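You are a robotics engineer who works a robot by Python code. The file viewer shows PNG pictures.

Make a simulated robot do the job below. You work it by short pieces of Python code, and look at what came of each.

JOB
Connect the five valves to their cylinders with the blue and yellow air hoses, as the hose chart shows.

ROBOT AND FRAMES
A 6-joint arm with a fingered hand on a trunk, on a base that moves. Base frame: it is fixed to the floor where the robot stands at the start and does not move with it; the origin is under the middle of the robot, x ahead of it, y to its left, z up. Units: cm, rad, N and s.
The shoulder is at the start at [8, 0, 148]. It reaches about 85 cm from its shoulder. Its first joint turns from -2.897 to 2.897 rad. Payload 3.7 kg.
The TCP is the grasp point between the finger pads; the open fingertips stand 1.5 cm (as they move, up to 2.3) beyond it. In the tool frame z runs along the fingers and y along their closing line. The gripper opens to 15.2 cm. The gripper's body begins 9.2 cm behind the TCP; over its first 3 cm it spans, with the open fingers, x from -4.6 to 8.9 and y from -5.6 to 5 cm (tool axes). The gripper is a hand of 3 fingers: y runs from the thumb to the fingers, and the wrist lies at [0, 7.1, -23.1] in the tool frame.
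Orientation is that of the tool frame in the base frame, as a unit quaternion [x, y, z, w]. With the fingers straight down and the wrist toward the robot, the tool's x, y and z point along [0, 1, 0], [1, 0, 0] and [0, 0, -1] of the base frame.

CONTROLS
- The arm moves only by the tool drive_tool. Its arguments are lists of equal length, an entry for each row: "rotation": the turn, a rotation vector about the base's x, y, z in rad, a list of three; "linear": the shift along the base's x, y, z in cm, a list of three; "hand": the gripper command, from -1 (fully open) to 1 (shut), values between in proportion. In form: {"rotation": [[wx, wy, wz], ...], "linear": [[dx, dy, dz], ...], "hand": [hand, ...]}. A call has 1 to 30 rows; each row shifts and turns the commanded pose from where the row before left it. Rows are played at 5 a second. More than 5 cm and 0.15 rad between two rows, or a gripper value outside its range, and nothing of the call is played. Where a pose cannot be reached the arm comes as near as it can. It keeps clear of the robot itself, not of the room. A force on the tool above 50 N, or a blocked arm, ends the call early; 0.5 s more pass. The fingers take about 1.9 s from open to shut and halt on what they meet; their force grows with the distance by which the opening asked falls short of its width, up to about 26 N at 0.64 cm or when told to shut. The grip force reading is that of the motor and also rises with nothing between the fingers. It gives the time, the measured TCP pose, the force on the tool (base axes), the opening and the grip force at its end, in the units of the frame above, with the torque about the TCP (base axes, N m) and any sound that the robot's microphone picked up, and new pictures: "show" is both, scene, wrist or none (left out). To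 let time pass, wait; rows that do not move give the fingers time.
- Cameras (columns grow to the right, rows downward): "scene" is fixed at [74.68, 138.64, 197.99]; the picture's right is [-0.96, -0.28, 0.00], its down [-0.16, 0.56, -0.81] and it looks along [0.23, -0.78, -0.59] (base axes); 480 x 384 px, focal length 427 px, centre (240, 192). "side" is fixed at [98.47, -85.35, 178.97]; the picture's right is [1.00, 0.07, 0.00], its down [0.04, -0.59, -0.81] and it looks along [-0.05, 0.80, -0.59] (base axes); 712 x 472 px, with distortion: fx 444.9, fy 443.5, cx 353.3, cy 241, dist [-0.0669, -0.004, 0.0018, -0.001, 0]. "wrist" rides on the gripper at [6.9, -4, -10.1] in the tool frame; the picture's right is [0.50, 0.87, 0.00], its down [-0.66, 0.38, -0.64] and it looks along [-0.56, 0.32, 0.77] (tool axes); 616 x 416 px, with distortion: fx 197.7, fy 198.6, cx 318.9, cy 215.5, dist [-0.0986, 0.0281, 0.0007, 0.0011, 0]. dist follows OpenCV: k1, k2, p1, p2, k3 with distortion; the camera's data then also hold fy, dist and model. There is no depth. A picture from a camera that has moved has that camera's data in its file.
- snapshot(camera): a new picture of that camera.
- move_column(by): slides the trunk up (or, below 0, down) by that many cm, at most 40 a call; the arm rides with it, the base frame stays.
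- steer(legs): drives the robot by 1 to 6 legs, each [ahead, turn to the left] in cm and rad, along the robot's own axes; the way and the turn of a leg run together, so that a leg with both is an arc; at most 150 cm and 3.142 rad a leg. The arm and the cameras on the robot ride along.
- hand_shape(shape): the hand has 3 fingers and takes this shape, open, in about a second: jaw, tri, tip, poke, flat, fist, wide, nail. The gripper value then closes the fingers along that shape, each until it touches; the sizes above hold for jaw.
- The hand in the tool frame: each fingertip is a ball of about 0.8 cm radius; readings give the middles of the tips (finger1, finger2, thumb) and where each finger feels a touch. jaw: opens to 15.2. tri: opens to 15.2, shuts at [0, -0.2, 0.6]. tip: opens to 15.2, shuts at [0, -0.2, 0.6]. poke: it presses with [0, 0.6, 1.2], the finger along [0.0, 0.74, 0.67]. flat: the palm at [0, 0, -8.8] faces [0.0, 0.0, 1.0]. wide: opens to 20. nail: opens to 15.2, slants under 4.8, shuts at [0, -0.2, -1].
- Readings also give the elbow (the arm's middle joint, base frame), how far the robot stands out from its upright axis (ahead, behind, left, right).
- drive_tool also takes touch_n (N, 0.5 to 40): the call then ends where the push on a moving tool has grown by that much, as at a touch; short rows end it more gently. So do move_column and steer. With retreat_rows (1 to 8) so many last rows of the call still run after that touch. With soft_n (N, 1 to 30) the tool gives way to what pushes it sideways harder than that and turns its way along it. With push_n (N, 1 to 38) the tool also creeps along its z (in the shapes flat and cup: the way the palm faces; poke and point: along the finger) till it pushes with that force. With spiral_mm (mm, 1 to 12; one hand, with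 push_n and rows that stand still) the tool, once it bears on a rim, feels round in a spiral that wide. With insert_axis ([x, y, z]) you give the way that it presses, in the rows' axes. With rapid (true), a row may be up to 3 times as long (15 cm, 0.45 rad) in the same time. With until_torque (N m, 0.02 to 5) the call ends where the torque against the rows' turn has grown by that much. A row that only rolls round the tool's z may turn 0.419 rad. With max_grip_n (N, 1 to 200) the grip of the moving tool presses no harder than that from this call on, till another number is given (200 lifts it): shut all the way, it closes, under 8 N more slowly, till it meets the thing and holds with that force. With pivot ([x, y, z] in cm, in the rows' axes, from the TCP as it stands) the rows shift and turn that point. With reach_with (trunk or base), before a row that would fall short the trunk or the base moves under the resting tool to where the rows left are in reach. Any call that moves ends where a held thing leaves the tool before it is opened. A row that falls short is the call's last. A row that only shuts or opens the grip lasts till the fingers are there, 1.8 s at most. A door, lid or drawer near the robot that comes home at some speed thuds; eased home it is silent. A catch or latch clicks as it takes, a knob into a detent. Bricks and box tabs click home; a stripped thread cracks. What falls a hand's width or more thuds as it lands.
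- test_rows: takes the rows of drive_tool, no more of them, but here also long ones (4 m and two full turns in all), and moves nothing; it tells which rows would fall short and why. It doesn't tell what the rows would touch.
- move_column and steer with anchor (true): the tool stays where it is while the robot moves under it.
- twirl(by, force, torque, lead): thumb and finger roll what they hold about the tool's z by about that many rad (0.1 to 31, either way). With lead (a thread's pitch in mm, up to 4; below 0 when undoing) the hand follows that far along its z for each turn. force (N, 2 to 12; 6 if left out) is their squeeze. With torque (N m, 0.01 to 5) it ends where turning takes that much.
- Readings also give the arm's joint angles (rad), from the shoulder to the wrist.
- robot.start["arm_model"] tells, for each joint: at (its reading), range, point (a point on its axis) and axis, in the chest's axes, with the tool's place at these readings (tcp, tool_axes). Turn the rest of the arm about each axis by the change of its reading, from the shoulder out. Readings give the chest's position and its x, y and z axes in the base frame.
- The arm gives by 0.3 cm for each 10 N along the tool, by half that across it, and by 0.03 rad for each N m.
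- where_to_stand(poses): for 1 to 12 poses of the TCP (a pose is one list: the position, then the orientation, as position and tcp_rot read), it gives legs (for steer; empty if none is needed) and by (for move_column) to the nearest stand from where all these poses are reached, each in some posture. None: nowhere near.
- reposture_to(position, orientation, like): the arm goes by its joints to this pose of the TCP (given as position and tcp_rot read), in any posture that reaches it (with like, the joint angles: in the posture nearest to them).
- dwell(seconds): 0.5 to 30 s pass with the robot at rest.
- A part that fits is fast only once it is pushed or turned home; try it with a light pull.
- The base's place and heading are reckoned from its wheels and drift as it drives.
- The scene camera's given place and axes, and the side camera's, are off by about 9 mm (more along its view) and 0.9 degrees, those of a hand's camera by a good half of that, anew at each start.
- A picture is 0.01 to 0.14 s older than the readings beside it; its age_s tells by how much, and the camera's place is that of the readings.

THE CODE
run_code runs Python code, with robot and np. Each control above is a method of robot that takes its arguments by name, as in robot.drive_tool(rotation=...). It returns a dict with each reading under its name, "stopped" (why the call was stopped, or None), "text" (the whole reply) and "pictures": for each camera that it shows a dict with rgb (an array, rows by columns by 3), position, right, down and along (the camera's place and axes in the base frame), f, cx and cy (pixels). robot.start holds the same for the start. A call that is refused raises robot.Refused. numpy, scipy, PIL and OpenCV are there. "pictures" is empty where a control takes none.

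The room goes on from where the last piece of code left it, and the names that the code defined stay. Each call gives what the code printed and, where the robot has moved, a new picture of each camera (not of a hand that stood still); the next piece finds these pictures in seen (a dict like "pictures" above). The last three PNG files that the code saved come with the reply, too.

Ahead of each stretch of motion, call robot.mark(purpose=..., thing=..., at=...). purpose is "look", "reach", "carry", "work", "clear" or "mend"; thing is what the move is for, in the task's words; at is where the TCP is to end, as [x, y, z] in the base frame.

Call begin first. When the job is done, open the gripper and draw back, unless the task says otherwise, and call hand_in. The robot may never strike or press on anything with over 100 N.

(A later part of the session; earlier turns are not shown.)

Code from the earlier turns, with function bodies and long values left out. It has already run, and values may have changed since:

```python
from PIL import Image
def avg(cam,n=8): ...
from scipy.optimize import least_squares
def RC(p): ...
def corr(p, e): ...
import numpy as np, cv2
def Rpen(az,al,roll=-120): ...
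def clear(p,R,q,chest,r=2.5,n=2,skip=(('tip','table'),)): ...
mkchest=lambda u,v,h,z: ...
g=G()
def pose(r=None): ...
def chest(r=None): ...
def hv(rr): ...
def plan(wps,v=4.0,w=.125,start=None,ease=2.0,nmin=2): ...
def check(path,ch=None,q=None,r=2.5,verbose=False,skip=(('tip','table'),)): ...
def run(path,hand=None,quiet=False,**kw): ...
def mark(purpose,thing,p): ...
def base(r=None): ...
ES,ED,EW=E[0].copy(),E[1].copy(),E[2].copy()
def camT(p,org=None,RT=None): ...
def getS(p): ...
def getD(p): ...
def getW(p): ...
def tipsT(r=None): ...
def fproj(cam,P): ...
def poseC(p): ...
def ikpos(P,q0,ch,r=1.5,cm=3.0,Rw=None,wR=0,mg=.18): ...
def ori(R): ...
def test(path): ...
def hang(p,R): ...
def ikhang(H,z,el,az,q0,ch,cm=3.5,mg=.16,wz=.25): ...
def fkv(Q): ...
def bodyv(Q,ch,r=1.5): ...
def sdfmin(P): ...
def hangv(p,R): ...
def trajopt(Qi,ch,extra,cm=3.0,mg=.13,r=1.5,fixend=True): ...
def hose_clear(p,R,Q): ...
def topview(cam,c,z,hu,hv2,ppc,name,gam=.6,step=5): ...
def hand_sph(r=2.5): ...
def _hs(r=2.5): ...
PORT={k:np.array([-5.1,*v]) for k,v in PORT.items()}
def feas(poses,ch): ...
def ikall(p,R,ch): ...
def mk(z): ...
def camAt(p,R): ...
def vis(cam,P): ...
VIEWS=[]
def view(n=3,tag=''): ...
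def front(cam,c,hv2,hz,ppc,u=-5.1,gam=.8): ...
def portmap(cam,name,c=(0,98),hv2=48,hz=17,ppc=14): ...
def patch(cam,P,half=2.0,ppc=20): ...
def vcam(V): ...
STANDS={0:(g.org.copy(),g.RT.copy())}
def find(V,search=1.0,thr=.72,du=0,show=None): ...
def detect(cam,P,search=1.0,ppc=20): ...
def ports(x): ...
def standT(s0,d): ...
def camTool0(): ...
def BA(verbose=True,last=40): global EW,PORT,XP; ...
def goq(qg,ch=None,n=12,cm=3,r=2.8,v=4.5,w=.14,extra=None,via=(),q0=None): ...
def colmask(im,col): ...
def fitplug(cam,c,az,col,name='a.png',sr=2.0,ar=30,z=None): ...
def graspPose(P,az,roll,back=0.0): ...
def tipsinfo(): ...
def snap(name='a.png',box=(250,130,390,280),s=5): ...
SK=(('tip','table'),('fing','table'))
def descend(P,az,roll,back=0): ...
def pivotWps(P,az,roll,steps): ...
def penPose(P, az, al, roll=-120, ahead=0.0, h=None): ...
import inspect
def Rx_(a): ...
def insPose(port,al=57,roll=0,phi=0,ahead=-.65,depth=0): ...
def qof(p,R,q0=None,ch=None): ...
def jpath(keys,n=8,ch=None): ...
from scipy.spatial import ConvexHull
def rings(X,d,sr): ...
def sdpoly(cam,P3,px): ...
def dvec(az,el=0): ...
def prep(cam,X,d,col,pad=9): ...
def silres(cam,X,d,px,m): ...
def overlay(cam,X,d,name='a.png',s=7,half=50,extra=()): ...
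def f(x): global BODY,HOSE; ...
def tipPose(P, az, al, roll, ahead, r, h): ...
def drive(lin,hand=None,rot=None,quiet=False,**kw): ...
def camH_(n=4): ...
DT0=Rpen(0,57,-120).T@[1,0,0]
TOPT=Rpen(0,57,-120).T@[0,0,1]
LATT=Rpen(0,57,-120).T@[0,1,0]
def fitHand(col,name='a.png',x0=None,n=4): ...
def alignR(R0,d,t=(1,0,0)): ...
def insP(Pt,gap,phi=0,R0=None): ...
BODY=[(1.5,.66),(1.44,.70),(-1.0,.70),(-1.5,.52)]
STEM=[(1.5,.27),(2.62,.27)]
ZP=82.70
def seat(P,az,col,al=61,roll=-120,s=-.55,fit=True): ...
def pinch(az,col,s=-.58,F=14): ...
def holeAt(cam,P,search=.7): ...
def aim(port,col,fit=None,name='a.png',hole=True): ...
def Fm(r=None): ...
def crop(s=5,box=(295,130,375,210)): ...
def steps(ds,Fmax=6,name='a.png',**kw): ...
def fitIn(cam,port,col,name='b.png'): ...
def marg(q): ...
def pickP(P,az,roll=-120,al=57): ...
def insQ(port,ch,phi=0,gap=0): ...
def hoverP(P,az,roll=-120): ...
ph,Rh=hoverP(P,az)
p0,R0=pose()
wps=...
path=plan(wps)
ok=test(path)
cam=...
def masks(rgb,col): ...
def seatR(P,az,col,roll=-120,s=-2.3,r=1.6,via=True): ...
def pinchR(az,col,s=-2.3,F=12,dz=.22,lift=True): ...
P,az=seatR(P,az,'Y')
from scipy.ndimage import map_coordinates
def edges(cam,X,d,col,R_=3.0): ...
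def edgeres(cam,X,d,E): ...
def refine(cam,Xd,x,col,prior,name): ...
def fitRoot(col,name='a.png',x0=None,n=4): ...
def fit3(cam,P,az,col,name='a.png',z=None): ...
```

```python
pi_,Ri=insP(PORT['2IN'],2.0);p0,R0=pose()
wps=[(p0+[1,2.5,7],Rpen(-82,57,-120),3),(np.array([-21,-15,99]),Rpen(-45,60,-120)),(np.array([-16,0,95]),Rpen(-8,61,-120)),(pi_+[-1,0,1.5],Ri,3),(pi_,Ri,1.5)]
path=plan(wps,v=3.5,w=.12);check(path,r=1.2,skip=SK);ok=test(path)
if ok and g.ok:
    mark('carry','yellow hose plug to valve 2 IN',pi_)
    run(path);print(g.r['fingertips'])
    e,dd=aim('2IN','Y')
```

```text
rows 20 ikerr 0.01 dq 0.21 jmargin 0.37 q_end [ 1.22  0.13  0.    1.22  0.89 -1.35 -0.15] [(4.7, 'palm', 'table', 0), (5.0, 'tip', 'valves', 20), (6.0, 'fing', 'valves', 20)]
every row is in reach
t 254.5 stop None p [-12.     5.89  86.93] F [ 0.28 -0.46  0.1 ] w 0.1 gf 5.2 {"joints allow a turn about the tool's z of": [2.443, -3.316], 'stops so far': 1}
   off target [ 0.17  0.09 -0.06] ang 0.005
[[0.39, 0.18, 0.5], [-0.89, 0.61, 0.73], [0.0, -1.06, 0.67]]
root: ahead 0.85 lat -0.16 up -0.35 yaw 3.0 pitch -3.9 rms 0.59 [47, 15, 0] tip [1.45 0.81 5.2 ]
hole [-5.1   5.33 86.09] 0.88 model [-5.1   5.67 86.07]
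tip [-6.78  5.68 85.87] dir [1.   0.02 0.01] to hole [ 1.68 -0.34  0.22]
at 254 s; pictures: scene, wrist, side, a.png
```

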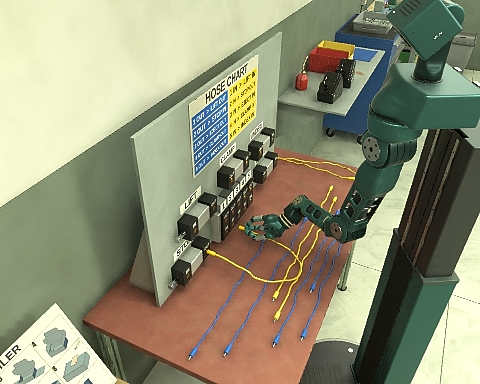

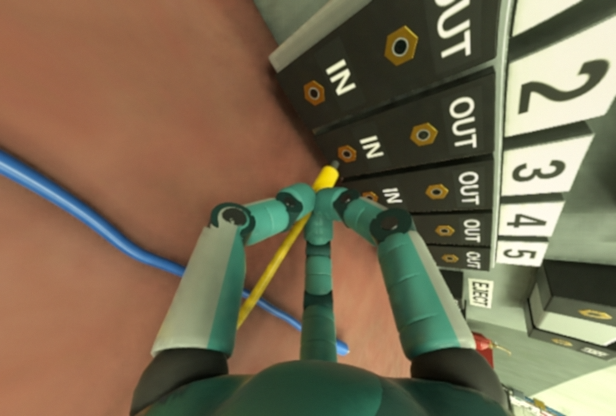

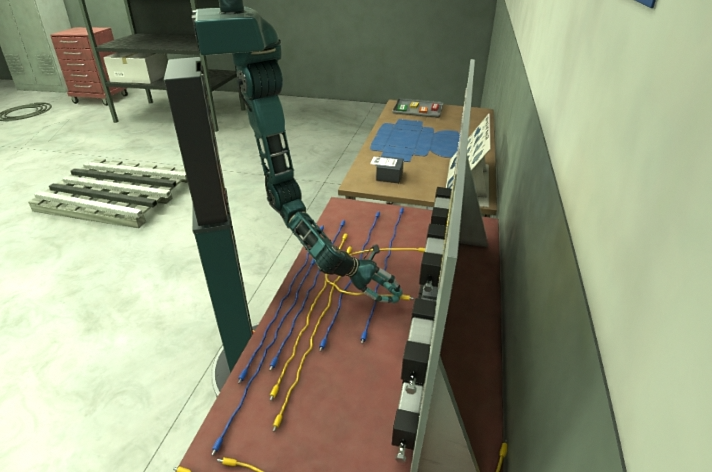

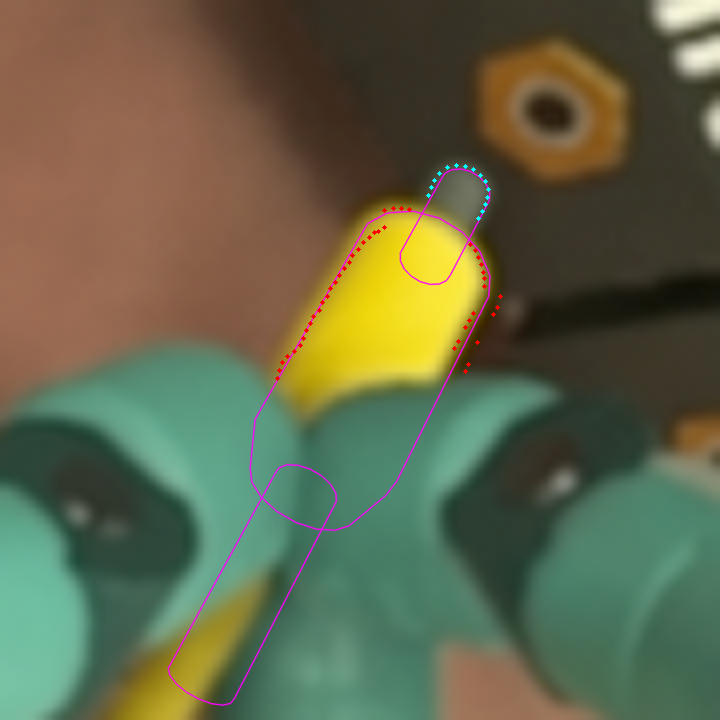

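```python
src=inspect.getsource(edges).replace("n=B-(B@F)*F/(F@F)\n                if np.linalg.norm(n)<12:n=B-F","n=B-F;n=n-.65*(n@F)*F/(F@F)")
exec(src)
cam=view(5,'2IN');V=VIEWS[-1];sh=[];print(find(V,.9,.76,show=sh));BA();Image.fromarray(sh[0][:,:1000]).save('c.png')
def aim(port,col,name='a.png',V=None,ba=True):
    X,d=fitRoot(col,name,g.px)
    if V is None:
        view(4,port);V=VIEWS[-1];find(V,.8,.76)
        if ba and len(V['obs'])>=2: BA(False)
    W=V['W'];ks=list(V['obs']);st=STANDS[V['stand']]
    if ks:
        Pk=np.array([PORT[k] for k in ks]);O=np.array([V['obs'][k] for k in ks]);wt=np.array([3 if k==port else 1 for k in ks])[:,None]
        e=least_squares(lambda e:np.r_[((fproj(camT(corr(W,EW+e),*st),Pk)-O)*wt/.5).ravel(),e/[.003,.003,.003,.12,.12,.12]],np.zeros(6)).x
    else: e=np.zeros(6)
    c=camT(corr(W,EW+e),*st);ct=corr(camTool0(),EW);Rc=RC(c).T@RC(ct);pc=c['position']-Rc@ct['position']
    tip=pc+Rc@(X+2.62*d);g.cam=c
    print(ks,'shift',e[3:].round(2),'tip',tip,'dir',Rc@d,'to hole',PORT[port]-tip);return PORT[port]-tip,Rc@d
e,dd=aim('2IN','Y',V=V)
```

```text
['1IN', '1OUT', '2IN', '2OUT', '3IN', '3OUT', '4OUT', '5OUT']
EW [-0.23 -0.59  0.16] [-0.05 -0.09  0.01] XP [  5.57  86.06  92.31  -5.14   6.5   27.   104.9   33.05  89.4    0.13 107.86 -26.79 104.9  -32.8   89.38] drift [-0.19  0.3   0.  ] rms [0.15, 0.15, 0.05, 0.11, 0.57]
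view shifts [[0.0, 0.01, 0.0], [0.01, -0.02, -0.01], [-0.06, -0.04, -0.04]]
root: ahead 0.82 lat -0.09 up -0.31 yaw 3.3 pitch -2.9 rms 0.24 [48, 15, 0] tip [1.57 0.76 5.12]
['1IN', '1OUT', '2IN', '2OUT', '3IN', '3OUT', '4OUT', '5OUT'] shift [-0.05 -0.05 -0.05] tip [-7.02  6.18 85.95] dir [1.   0.02 0.03] to hole [ 1.92 -0.51  0.11]
at 254 s; pictures: c.png, a.png
```

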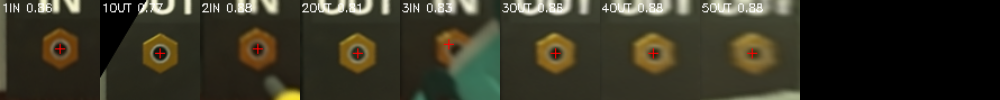

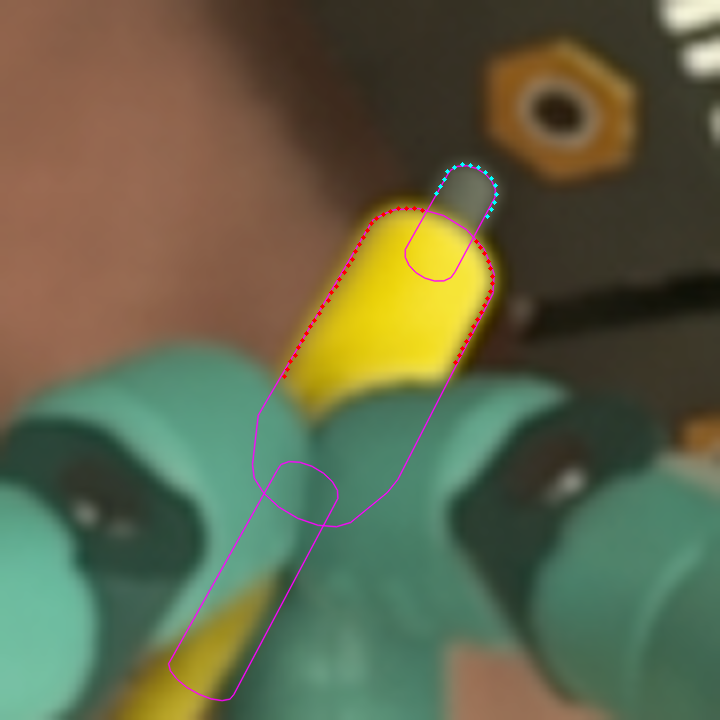

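```python
def find(V,search=1.0,thr=.76,du=0,show=None):
    cam=vcam(V);V['obs']={};ims=[]
    for k,P in PORT.items():
        if k in g.filled: continue
        P=P+[du,0,0];uv=fproj(cam,P);d=P-cam['position']
        if not(10<uv[0]<606 and 10<uv[1]<406) or d@cam['along']<1 or d[0]/np.linalg.norm(d)<.4: continue
        X,s,im=detect(cam,P,search)
        if s>thr:
            f=front(cam,X[1:],1,1,15,u=P[0],gam=1).astype(float);S=f.sum(2)+30;a=np.linspace(-1,1,len(f));rr=np.hypot(*np.meshgrid(a,a))<.95
            bad=((f[...,1]-f[...,0])/S>.05)|((f[...,2]-f[...,1])/S>.05)|((f[...,1]>.86*f[...,0])&((f[...,1]-f[...,2])/S>.22))
            if bad[rr].mean()>.04: continue
            V['obs'][k]=fproj(cam,X); cv2.putText(im,'%s %.2f'%(k,s),(1,10),0,.33,(255,255,255)); ims.append(cv2.resize(im,(100,100)))
    if show is not None: show.append(np.hstack(ims+[np.zeros((100,100,3),np.uint8)]*(16-len(ims))))
    return list(V['obs'])
for V_ in VIEWS[-3:]: print(V_['tag'],find(V_,.8))
BA()
e,dd=aim('2IN','Y',V=V)
print(fproj(g.cam,np.array([PORT[k] for k in V['obs']]))-np.array(list(V['obs'].values())))
```

```text
stop close ['1IN', 'LIFT OUT', 'CLAMP OUT']
pre ['1IN']
2IN ['1IN', '2IN', '2OUT', '3IN', '3OUT', '4OUT', '5OUT']
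EW [-0.24 -0.58  0.19] [-0.05 -0.08  0.01] XP [  5.57  86.05  92.32  -5.1    6.49  27.04 104.84  33.08  89.34   0.1  107.82 -26.85 104.85 -32.85  89.33] drift [-0.   -0.01  0.  ] rms [0.13, 0.16, 0.11, 0.08, 0.61]
view shifts [[0.01, -0.01, -0.01], [0.01, -0.01, -0.0], [-0.07, -0.04, -0.03]]
root: ahead 0.81 lat -0.08 up -0.31 yaw 3.3 pitch -3.0 rms 0.27 [49, 15, 0] tip [1.57 0.76 5.11]
['1IN', '2IN', '2OUT', '3IN', '3OUT', '4OUT', '5OUT'] shift [-0.04 -0.05 -0.06] tip [-7.03  6.18 85.96] dir [1.   0.02 0.02] to hole [ 1.93 -0.51  0.1 ]
[[-0.05 -0.13]
 [ 0.12 -0.1 ]
 [-0.07 -0.18]
 [-0.95  1.92]
 [-0.02 -0.17]
 [-0.08 -0.11]
 [-0.11 -0.23]]
at 254 s; pictures: a.png
```

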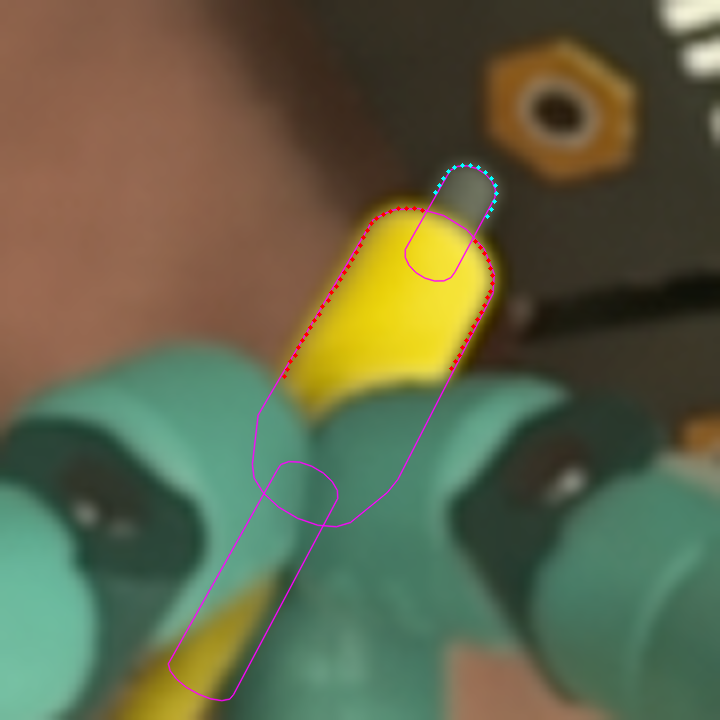

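```python
def pnp(V,port=None):
    ks=list(V['obs']);W=V['W'];st=STANDS[V['stand']]
    if not ks: return np.zeros(6),np.zeros(0)
    Pk=np.array([PORT[k] for k in ks]);O=np.array([V['obs'][k] for k in ks]);wt=np.array([3 if k==port else 1 for k in ks])[:,None]
    f=lambda e:fproj(camT(corr(W,EW+e),*st),Pk)-O
    e=least_squares(lambda e:np.r_[(f(e)*wt/.4).ravel(),e/[.003,.003,.003,.12,.12,.12]],np.zeros(6),loss='soft_l1').x;return e,np.linalg.norm(f(e),axis=1)
def BA2(verbose=False):
    BA(False);V=VIEWS[-1];e,r=pnp(V)
    if len(r)>=3 and r.max()>1.1:
        for k,a in zip(list(V['obs']),r):
            if a>1.1 and a>.7*r.max(): print('dropped',k,round(a,1));del V['obs'][k]
    BA(verbose)
g.filled.clear()
for V_ in VIEWS[-3:-1]: print(V_['tag'],find(V_,.8))
g.filled.add('STOP OUT');BA2(True)
def aim(port,col,name='a.png',V=None,ba=True):
    X,d=fitRoot(col,name,g.px)
    if V is None:
        view(4,port);V=VIEWS[-1];find(V,.8,.76)
        if ba and len(V['obs'])>=2: BA2()
    e,r=pnp(V,port);c=camT(corr(V['W'],EW+e),*STANDS[V['stand']]);ct=corr(camTool0(),EW);Rc=RC(c).T@RC(ct);pc=c['position']-Rc@ct['position']
    tip=pc+Rc@(X+2.62*d);g.cam=c;g.seen=port in V['obs']
    print(list(V['obs']),r.round(1),'shift',e[3:].round(2),'tip',tip,'dir',Rc@d,'to hole',PORT[port]-tip);return PORT[port]-tip,Rc@d
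e,dd=aim('2IN','Y',V=V)
D=getD(avg('side',12));X,d_=g.plug;pc,Rc=pose()
c=fproj(D,pc+Rc@X).astype(int);x0,y0=c-20
im=cv2.resize(D['rgb'][y0:y0+40,x0:x0+40],None,fx=16,fy=16,interpolation=cv2.INTER_CUBIC).copy()
for part in (BODY,STEM):
    uv=fproj(D,rings(pc+Rc@X,Rc@d_,part));h=(uv[ConvexHull(uv).vertices]-[x0,y0]+.5)*16-.5;cv2.polylines(im,[np.round(h*8).astype(np.int32)],True,(255,0,255),1,cv2.LINE_AA,3)
Image.fromarray(im).save('b.png')
```

```text
stop close ['1IN', 'LIFT OUT', 'STOP OUT', 'CLAMP OUT']
pre ['1IN', 'STOP OUT']
dropped 3IN 2.2
EW [-0.27 -0.68  0.14] [-0.06 -0.07  0.01] XP [  5.57  86.06  92.35  -5.14   6.48  27.03 104.86  33.03  89.39   0.1  107.85 -26.82 104.88 -32.81  89.38] drift [0.01 0.01 0.  ] rms [0.14, 0.16, 0.1, 0.12, 0.15]
view shifts [[0.01, 0.0, 0.0], [0.01, -0.03, -0.02], [-0.05, -0.03, -0.03]]
root: ahead 0.83 lat -0.10 up -0.31 yaw 3.3 pitch -3.0 rms 0.26 [47, 15, 0] tip [1.57 0.78 5.13]
['1IN', '2IN', '2OUT', '3OUT', '4OUT', '5OUT'] [0.  0.  0.2 0.1 0.1 0.2] shift [-0.04 -0.02 -0.05] tip [-7.02  6.17 85.96] dir [1.   0.02 0.02] to hole [ 1.92 -0.51  0.1 ]
at 254 s; pictures: a.png, b.png
```

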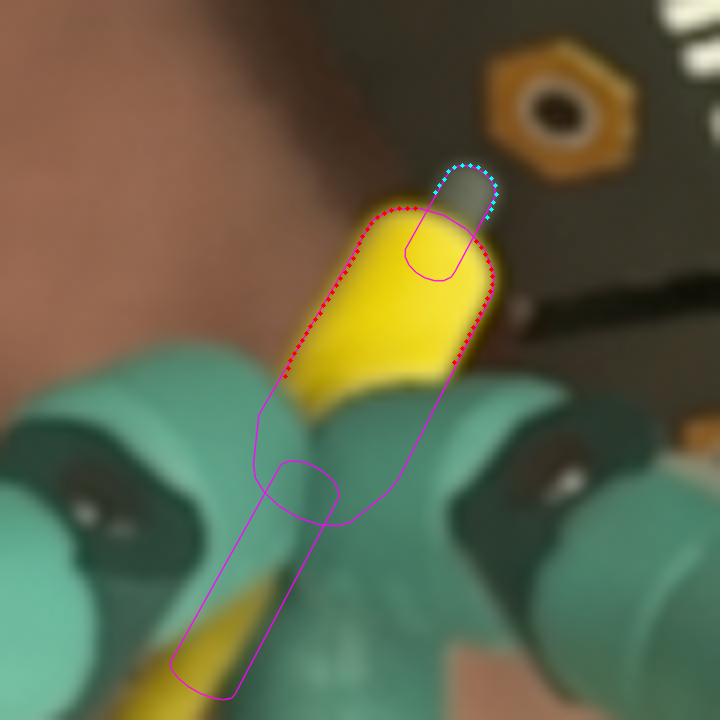

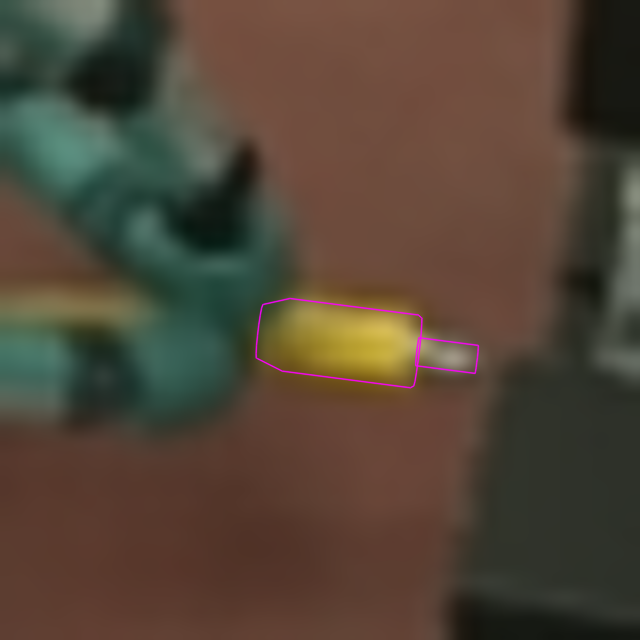

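```python
def enter(port,col,e,depth=.9):
    e2=e-[.6,0,0];n=max(2,int(np.ceil(np.linalg.norm(e2)/.9)));m=int(np.ceil((.6+depth)/.35))
    r=drive([e2/n]*n+[[(.6+depth)/m,0,0]]*m+[[0,0,0]]*2,quiet=True);F=Fm()
    print('entered F',F.round(1),r['stopped'],r['fingertips'])
    e3,dd=aim(port,col,ba=False);return e3,F
mark('work','yellow hose plug into valve 2 IN',pose()[0]+e+[1.8,0,0])
e3,F=enter('2IN','Y',e)
```

```text
entered F [-4.9 -0.4  0. ] None [[0.39, 0.18, 0.5], [-0.89, 0.61, 0.73], [0.0, -1.06, 0.67]]
root: ahead 0.43 lat -0.03 up -0.31 yaw 6.5 pitch 1.0 rms 0.14 [45, 17, 3] tip [1.74 0.53 4.62]
['1IN', '2OUT', '3OUT', '4OUT', '5OUT'] [0.1 0.2 0.  0.1 2.2] shift [-0.04  0.03  0.07] tip [-4.95  5.96 86.48] dir [0.99 0.08 0.09] to hole [-0.15 -0.3  -0.42]
at 256 s; pictures: scene, wrist, side, a.png
```

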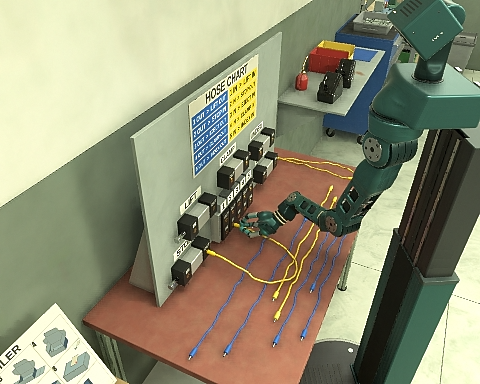

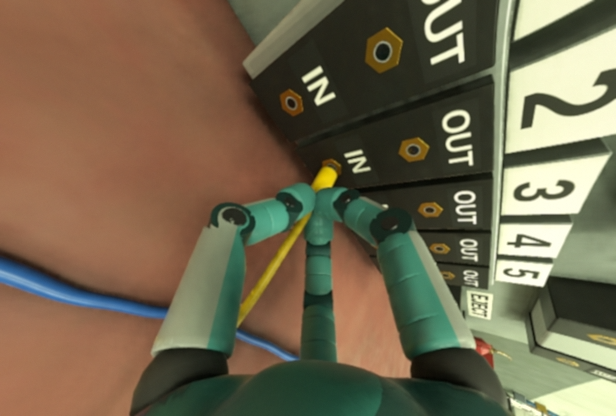

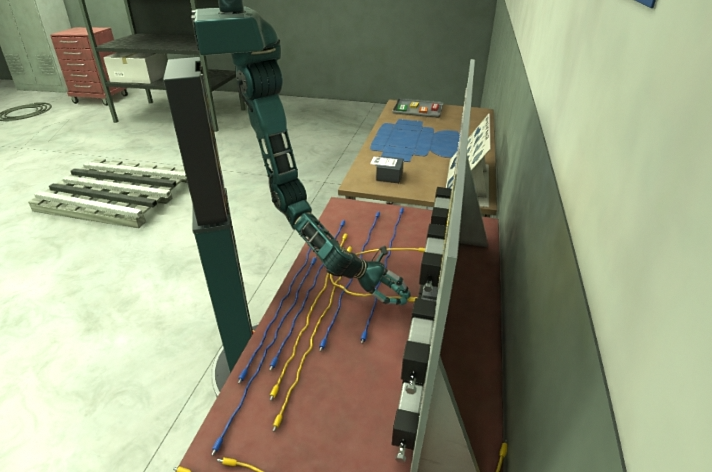

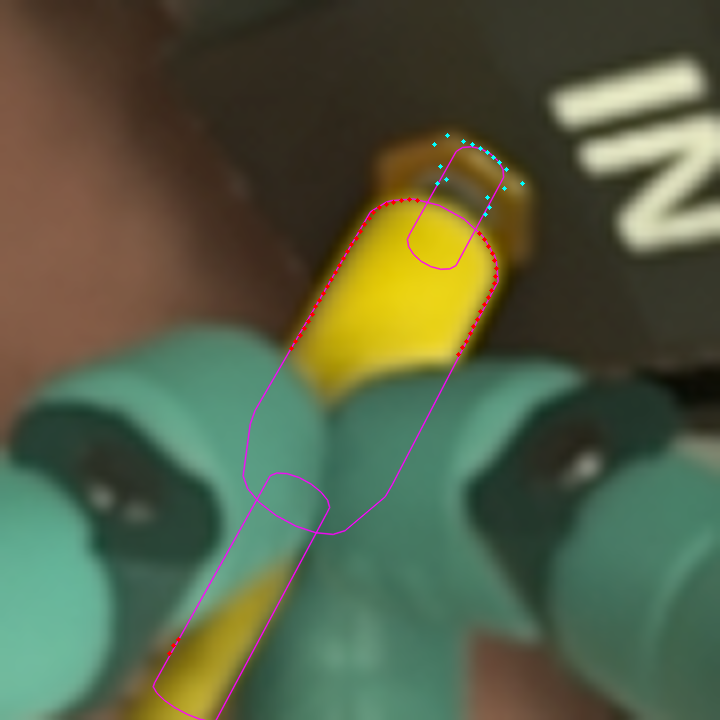

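```python
def fitIn(port,col,name='b.png',gap0=.1):
    view(4,port+' in');V=VIEWS.pop();g.filled.add(port);find(V,.7,.76);g.filled.discard(port);e,r=pnp(V);cam=camT(corr(V['W'],EW+e),*STANDS[V['stand']])
    x=np.array([PORT[port][0]-1.5-gap0,*PORT[port][1:],0,0]);Xd=lambda x:(x[:3],dvec(x[3]*30,x[4]*30));prior=lambda x:np.r_[(x[1:3]-PORT[port][1:])/.04,x[3:]*30/2]
    px,m=prep(cam,*Xd(x),col,8);x=least_squares(lambda x:np.r_[silres(cam,*Xd(x),px,m)*.5,prior(x)],x,loss='soft_l1',f_scale=.5).x
    for R_ in (3,2):
        E=edges(cam,*Xd(x),col,R_);E['s']=np.zeros((0,2));x=least_squares(lambda x:np.r_[edgeres(cam,*Xd(x),E),prior(x)],x,loss='soft_l1').x
    X,d=Xd(x);c=fproj(cam,X+1.5*d).astype(int);x0,y0=c-22;raw=cv2.resize((255*(cam['rgb'][y0:y0+44,x0:x0+44]/255.)**.7).astype(np.uint8),None,fx=10,fy=10,interpolation=cv2.INTER_CUBIC);im=raw.copy()
    a=np.radians(np.arange(0,361,60));t=np.radians(np.arange(0,361,20))
    for P3,cl in [(rings(X,d,BODY),(255,0,255)),(PORT[port]+np.c_[0*a,np.sin(a),np.cos(a)]*.97,(0,255,255))]:
        uv=fproj(cam,P3);h=(uv[ConvexHull(uv).vertices]-[x0,y0]+.5)*10-.5;cv2.polylines(im,[np.round(h*8).astype(np.int32)],True,cl,1,cv2.LINE_AA,3)
    g.im=np.hstack([raw,im])
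    if name:Image.fromarray(g.im).save(name)
    gap=PORT[port][0]-x[0]-1.5;print('front gap %.2f'%gap,(x[1:3]-PORT[port][1:]).round(2),(x[3:]*30).round(1),len(r));return gap
fitIn('2IN','Y','c.png',.5)
r=drive([[0,0,0]]*8,push_n=22,insert_axis=[1,0,0],max_grip_n=20);print(r['fingertips'])
fitIn('2IN','Y')
```

```text
front gap 0.67 [-0.03  0.02] [0.2 0.1] 5
t 258.5 stop None p [-8.78  5.87 87.13] F [-19.19   0.56   4.3 ] w 0.24 gf 4.8 {'mean force': [-15.2, 2.51, 2.56], 'touch': [None, [-0.64, 0.11, 0.77], [-0.35, -0.74, 0.82]], "joints allow a turn about the tool's z of": [2.443, -3.316], 'stops so far': 1}
[[0.29, 0.25, 0.48], [-0.89, 0.61, 0.73], [0.0, -1.02, 0.59]]
front gap 0.49 [ 0.06 -0.03] [-1.8  1.5] 4
at 259 s; pictures: scene, wrist, side, c.png, b.png
```

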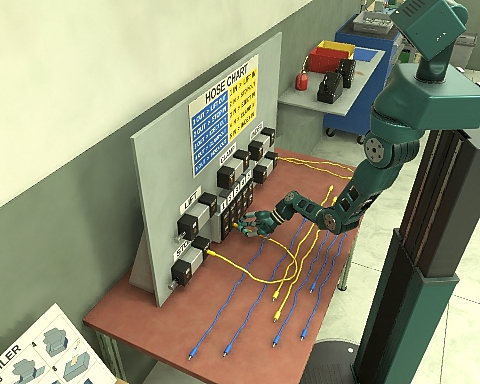

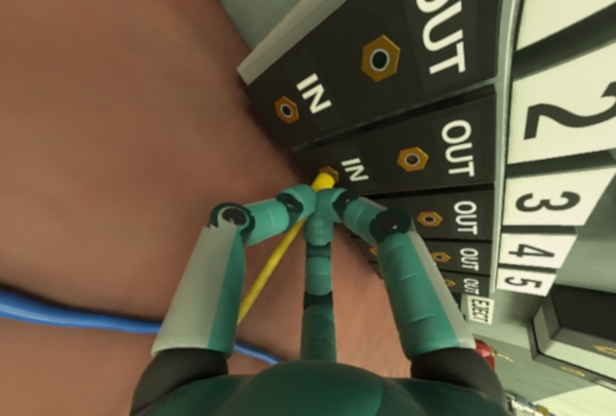

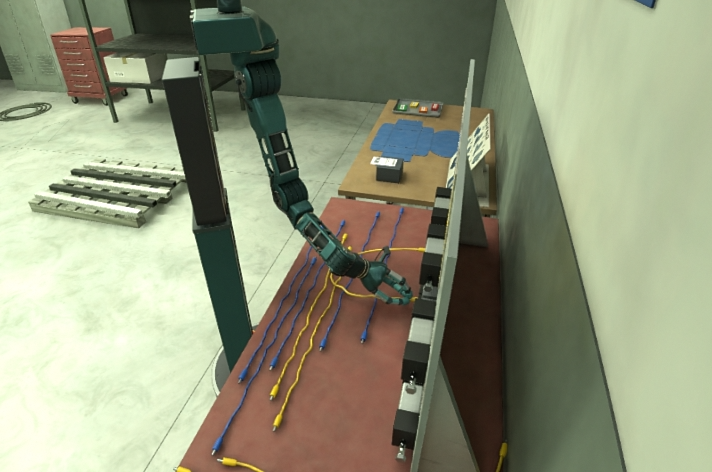

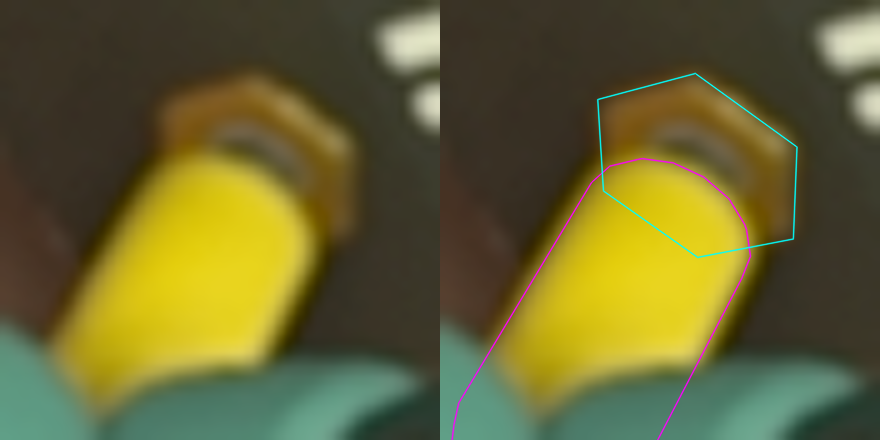

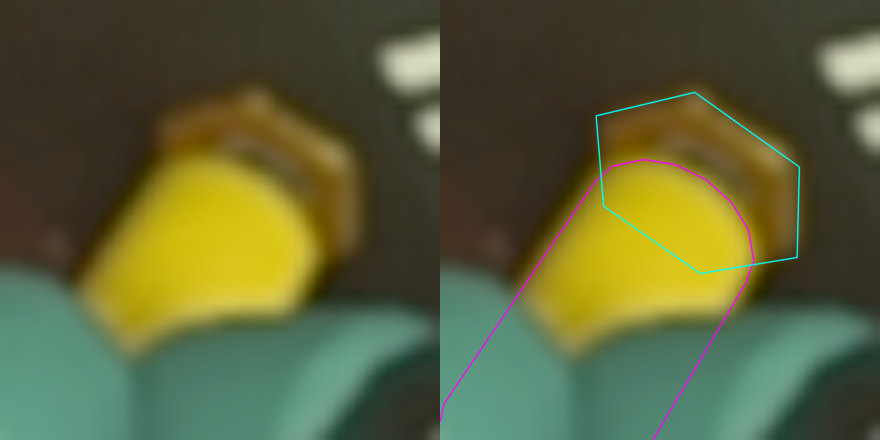

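```python
for dl in ([.1,0,.2],[.2,0,.1],[.2,0,0]):
    r=drive([dl,[0,0,0],[0,0,0]],quiet=True);F=Fm();print(pose()[0],F.round(1),r['finger_force'],r['fingertips'],r.get('heard'),r['stopped'])
    gap=fitIn('2IN','Y',gap0=.3)
    if gap<.15 or -F[0]>25: break
```

```text
[-8.51  5.85 87.36] [-15.7   0.1   3.3] 10.5 [[0.25, 0.13, 0.53], [-0.98, 0.61, 0.72], [0.0, -1.02, 0.59]] None None
front gap 0.49 [ 0.08 -0.03] [-1.9  1.8] 4
[-8.46  5.87 87.41] [-18.   -0.6   2.2] 20.0 [[0.05, 0.11, 0.46], [-0.98, 0.61, 0.72], [0.03, -0.99, 0.53]] None None
front gap 0.45 [ 0.06 -0.03] [-1.4  1.6] 4
[-8.25  5.88 87.48] [-18.5  -0.1   3.9] 20.4 [[0.01, -0.04, 0.32], [-0.98, 0.61, 0.72], [0.03, -0.99, 0.53]] None None
front gap 0.26 [ 0.05 -0.03] [-1.7  1.3] 4
at 262 s; pictures: scene, wrist, side, b.png
```

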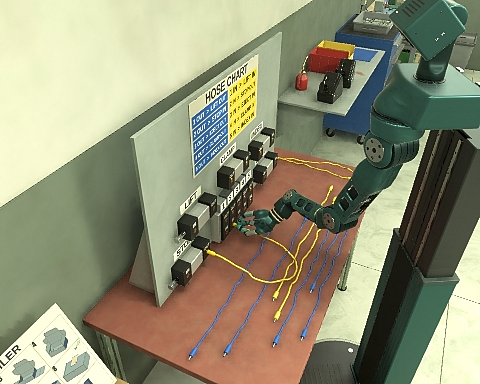

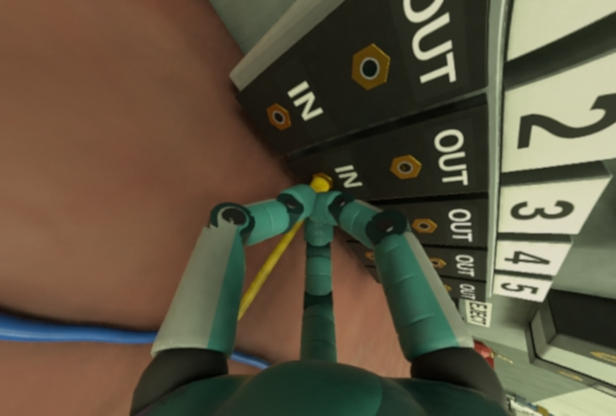

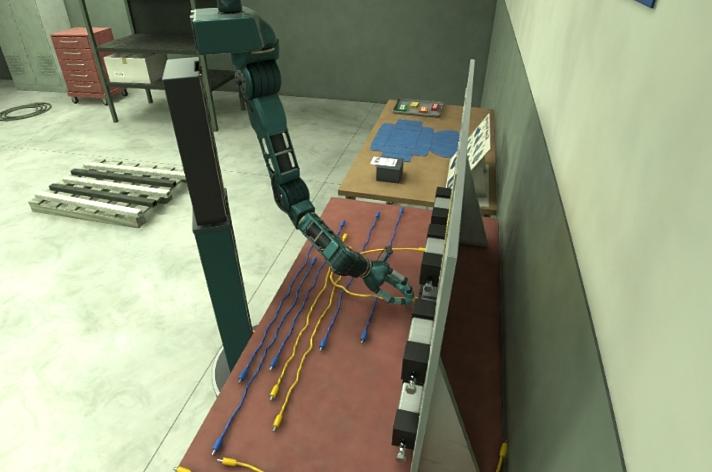

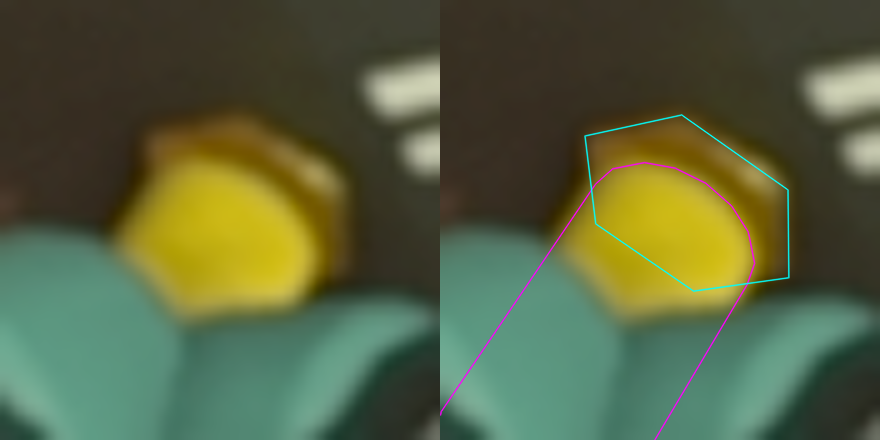

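```python
for dl in ([.2,0,-.1],[.2,0,-.05],[.2,0,0]):
    r=drive([dl,[0,0,0],[0,0,0]],quiet=True);F=Fm();print(pose()[0],F.round(1),r['finger_force'],r['fingertips'],r.get('heard'),r['stopped'])
    gap=fitIn('2IN','Y',gap0=.2)
    if -F[0]>23: break
```

```text
[-8.23  5.87 87.47] [-20.9  -0.6   6.3] 19.9 [[0.01, -0.04, 0.32], [-0.98, 0.61, 0.72], [0.03, -0.99, 0.53]] None None
front gap 0.25 [ 0.06 -0.03] [-1.9  1.3] 4
[-8.28  5.9  87.46] [-23.    0.3   8.8] 19.8 [[0.01, -0.04, 0.32], [-0.98, 0.61, 0.72], [0.03, -0.99, 0.53]] None None
front gap 0.24 [ 0.06 -0.03] [-1.7  1.5] 4
[-7.99  5.84 87.31] [-25.6   0.3   9.2] 20.0 [[0.01, -0.04, 0.32], [-0.98, 0.61, 0.72], [0.03, -0.99, 0.53]] snap None
front gap 0.13 [ 0.09 -0.04] [-3.2  1.3] 4
at 264 s; pictures: scene, wrist, side, b.png
```

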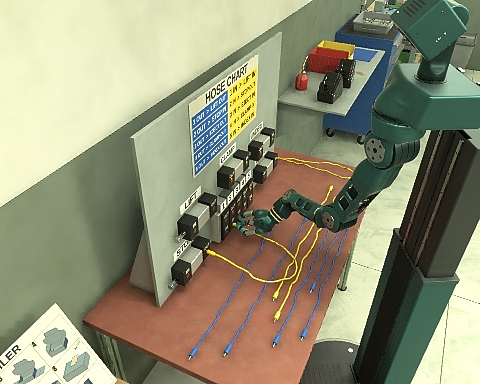

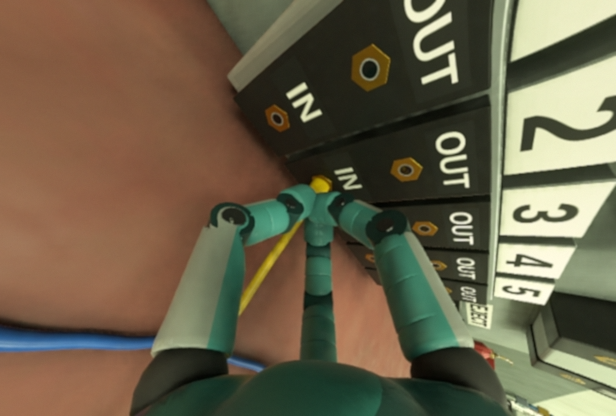

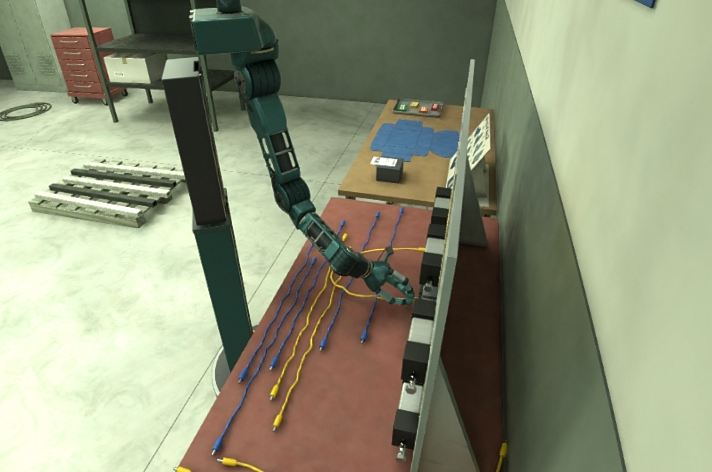

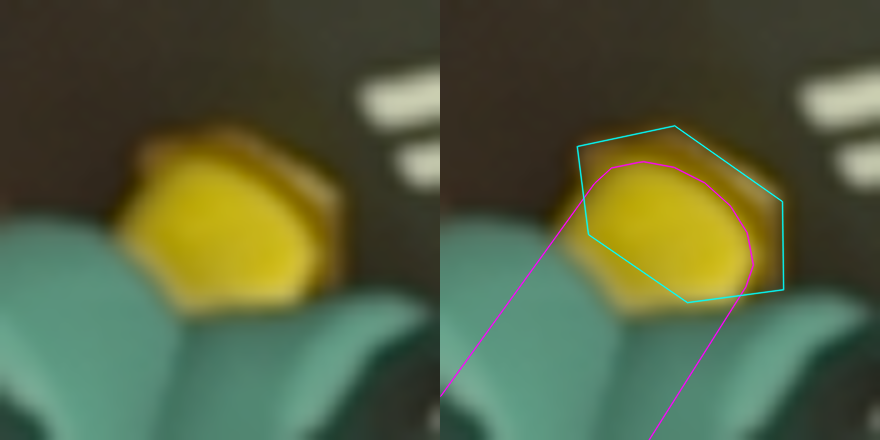

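```python
def avg(cam,n=8):
    ims=[]
    for i in range(n):
        r=robot.snapshot(camera=cam); p=r['pictures'][cam]; ims.append(p['rgb'].astype(float))
        if r.get('heard'): print('HEARD in snapshot',r['heard'])
    p=dict(p); p['rgb']=np.clip(np.mean(ims,0),0,255).astype(np.uint8); return p
print(robot.snapshot(camera='wrist')['text'])
r=drive([[-.8,0,.1],[-.8,0,.1],[-.6,0,0],[-.3,0,0],[0,0,0],[0,0,0]],quiet=True);print(pose()[0],Fm().round(1),r['finger_force'],r.get('heard'),r['stopped'])
gap=fitIn('2IN','Y',gap0=.1);g.filled.add('2IN')
D=getD(avg('side',8));S=getS(avg('scene',8));topview(S,[-28,15],82.6,26,50,13,'a.png')
```

```text
taken
[-9.2   5.78 87.54] [-0.6  0.4  0.3] 20.3 None stopped in row 6: the held thing left the tool; the commanded pose is now the measured one
front gap 0.10 [ 0.03 -0.01] [-1.   0.9] 4
at 266 s; pictures: scene, wrist, side, b.png, a.png
```

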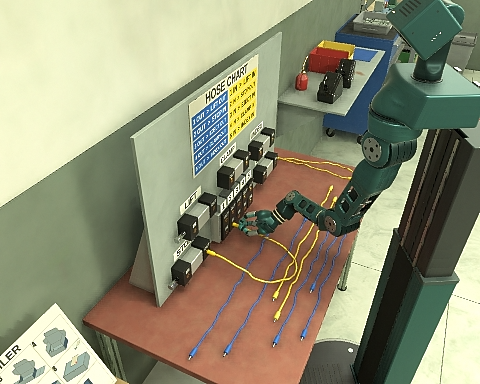

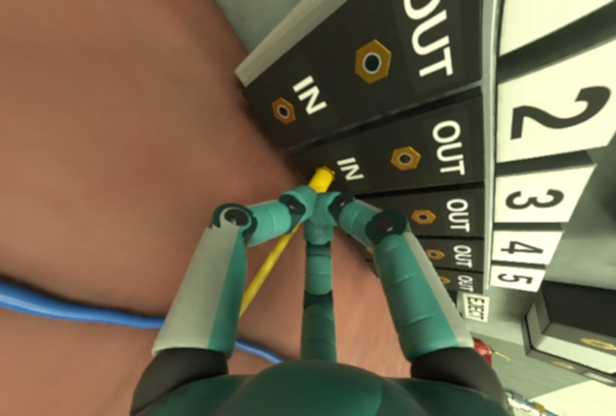

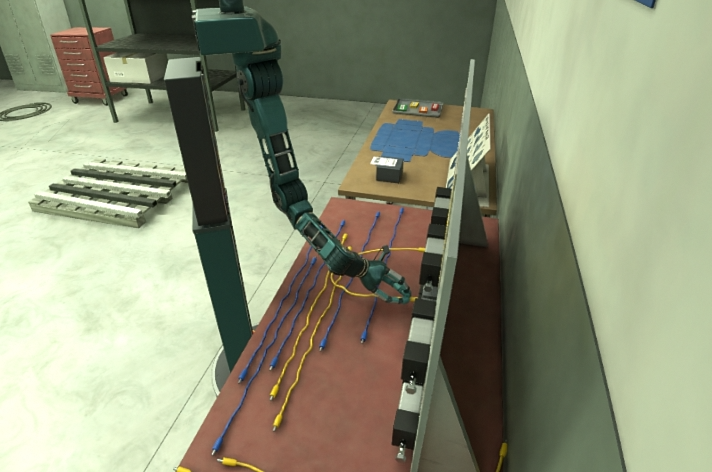

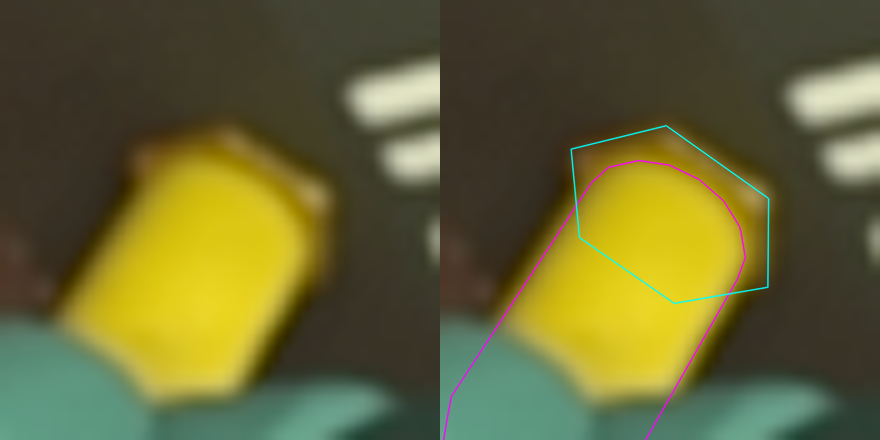

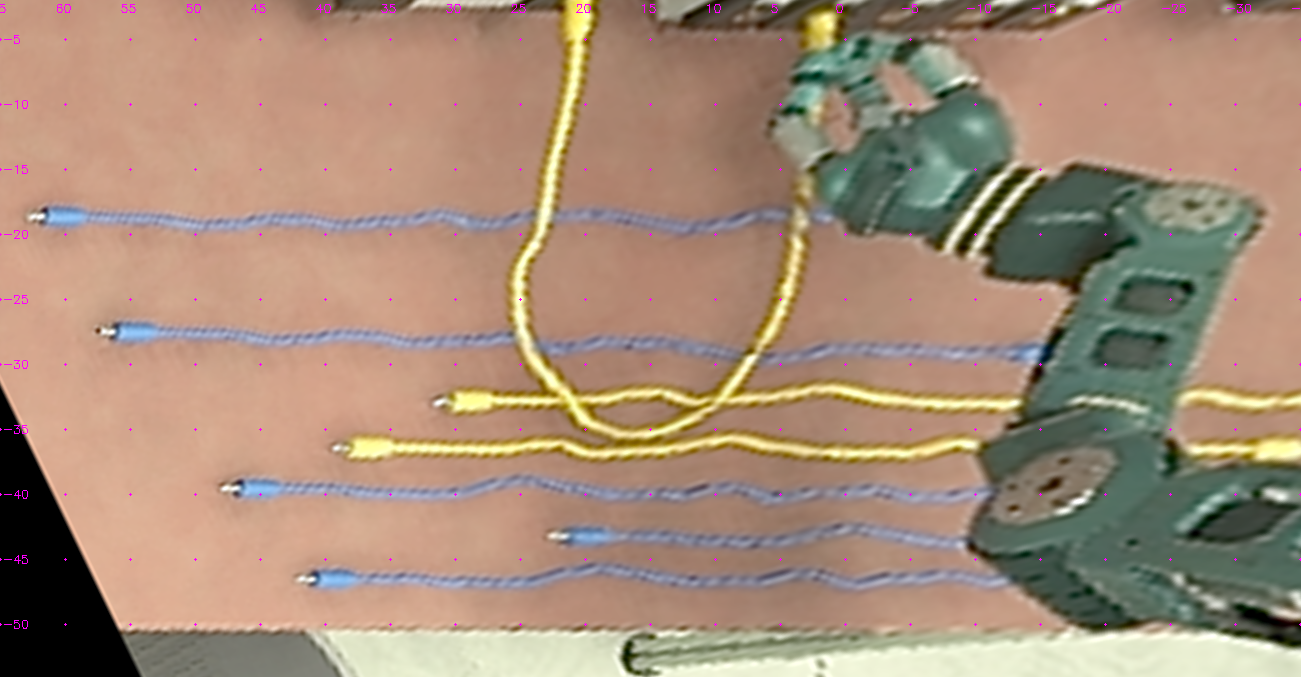

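```python
cam=S;P,az=fitplug(S,[-18.8,60.3],90,'B',name='b.png')
b=base();print(b,chest()[0])
for zc in (130,132,134,136):
    c_=mkchest(b[0],b[1],b[2],zc);pp,RR=pickP(P,az);q=qof(pp,RR,ch=c_);ph,Rh=hoverP(P,az);qh=qof(ph,Rh,ch=c_)
    print(zc,None if q is None else (q.round(2),clear(pp,RR,q,c_,r=1.6,n=3,skip=SK)),None if qh is None else (qh.round(2),clear(ph,Rh,qh,c_,r=1.6,n=2,skip=SK)),[round(marg(insQ(k,c_)[0]),2) for k in('STOP IN','2OUT')])
```

```text
plug [-16.14  64.42  82.73] az 108 score 1.00
[-63.09  17.42   0.53] [-63.09  17.42 143.94]
130 None None [np.float64(0.54), np.float64(0.21)]
132 None None [np.float64(0.6), np.float64(0.25)]
134 None None [np.float64(0.66), np.float64(0.3)]
136 None None [np.float64(0.67), np.float64(0.35)]
at 266 s; pictures: b.png
```

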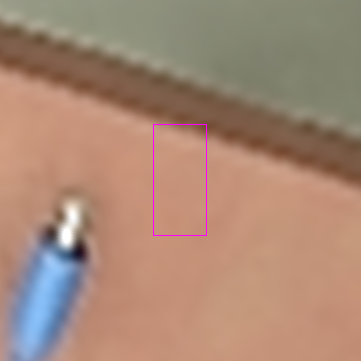

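```python
P,az=np.array([-18.7,60.2,ZP]),90
for zc in (128,130,132,134,136):
    c_=mkchest(b[0],b[1],b[2],zc);pp,RR=pickP(P,az);q=qof(pp,RR,ch=c_);ph,Rh=hoverP(P,az);qh=qof(ph,Rh,ch=c_)
    print(zc,None if q is None else (q.round(2),clear(pp,RR,q,c_,r=1.6,n=3,skip=SK)),None if qh is None else (qh.round(2),clear(ph,Rh,qh,c_,r=1.6,n=2,skip=SK)))
```

```text
128 (array([-0.49,  0.59,  0.  ,  1.02,  0.79, -1.88, -0.19]), [(3.1, 'wrist', 'LIFT'), (4.0, 'palm', 'table'), (4.4, 'wrist', 'STOP')]) None
130 (array([-0.49,  0.6 ,  0.  ,  0.93,  0.77, -1.81, -0.26]), [(3.1, 'wrist', 'LIFT'), (4.0, 'palm', 'table'), (4.4, 'wrist', 'STOP')]) (array([-0.42,  0.53,  0.  ,  1.17,  0.8 , -1.98, -0.17]), [(2.7, 'wrist', 'LIFT'), (5.7, 'fore', 'LIFT')])
132 (array([-0.49,  0.63,  0.  ,  0.81,  0.76, -1.74, -0.32]), [(3.1, 'wrist', 'LIFT'), (4.0, 'palm', 'table'), (4.4, 'wrist', 'STOP')]) (array([-0.42,  0.54,  0.  ,  1.09,  0.78, -1.93, -0.23]), [(2.7, 'wrist', 'LIFT'), (5.8, 'fore', 'LIFT')])
134 (array([-0.49,  0.67,  0.  ,  0.65,  0.75, -1.66, -0.4 ]), [(3.1, 'wrist', 'LIFT'), (4.0, 'palm', 'table'), (4.4, 'wrist', 'STOP')]) (array([-0.42,  0.55,  0.  ,  1.  ,  0.76, -1.87, -0.29]), [(2.7, 'wrist', 'LIFT'), (5.8, 'fore', 'LIFT')])
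136 (array([-0.49,  0.77,  0.  ,  0.35,  0.74, -1.51, -0.54]), [(3.1, 'wrist', 'LIFT'), (4.0, 'palm', 'table'), (4.4, 'wrist', 'STOP')]) (array([-0.42,  0.56,  0.  ,  0.89,  0.74, -1.8 , -0.36]), [(2.7, 'wrist', 'LIFT'), (5.8, 'fore', 'LIFT')])
at 266 s; pictures: none, as the robot has not moved
```

```python
def leave(up=4,back=3.5,side=0):
    p0,R0=pose();return [(p0+[-.4,0,.5],R0,.6),(p0+[-back,side,up],R0,2.5)]
ph,Rh=hoverP(P,az);dz=10.4
wps=leave()+[(np.array([-18,20,98]),Rpen(15,52,-120)),(np.array([-19.5,42,99]),Rpen(55,50,-120)),(ph+[0,0,dz],Rh,3)]
path=plan(wps);check(path,r=1.7,skip=SK);ok=test(path)
b=base()
for d_z in (0,3,6,9):
    c_=mkchest(b[0],b[1],b[2],chest()[0][2]-d_z);pp=ph+[0,0,dz-d_z];q=qof(pp,Rh,ch=c_);print(clear(pp,Rh,q,c_,r=1.6,n=2,skip=SK))
```

```text
rows 20 ikerr 0.01 dq 0.17 jmargin 0.01 q_end [ 0.19  0.52  0.    1.06  0.74 -1.95 -0.33] [(1.8, 'tip', 'valves', 0), (2.8, 'fing', 'valves', 0), (3.7, 'wrist', 'LIFT', 20)]
every row is in reach
[(3.7, 'wrist', 'LIFT'), (6.5, 'fore', 'LIFT')]
[(2.7, 'wrist', 'LIFT'), (5.8, 'fore', 'LIFT')]
[(2.7, 'wrist', 'LIFT'), (5.8, 'fore', 'LIFT')]
[(2.7, 'wrist', 'LIFT'), (5.8, 'fore', 'LIFT')]
at 266 s; pictures: scene, wrist, side
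```

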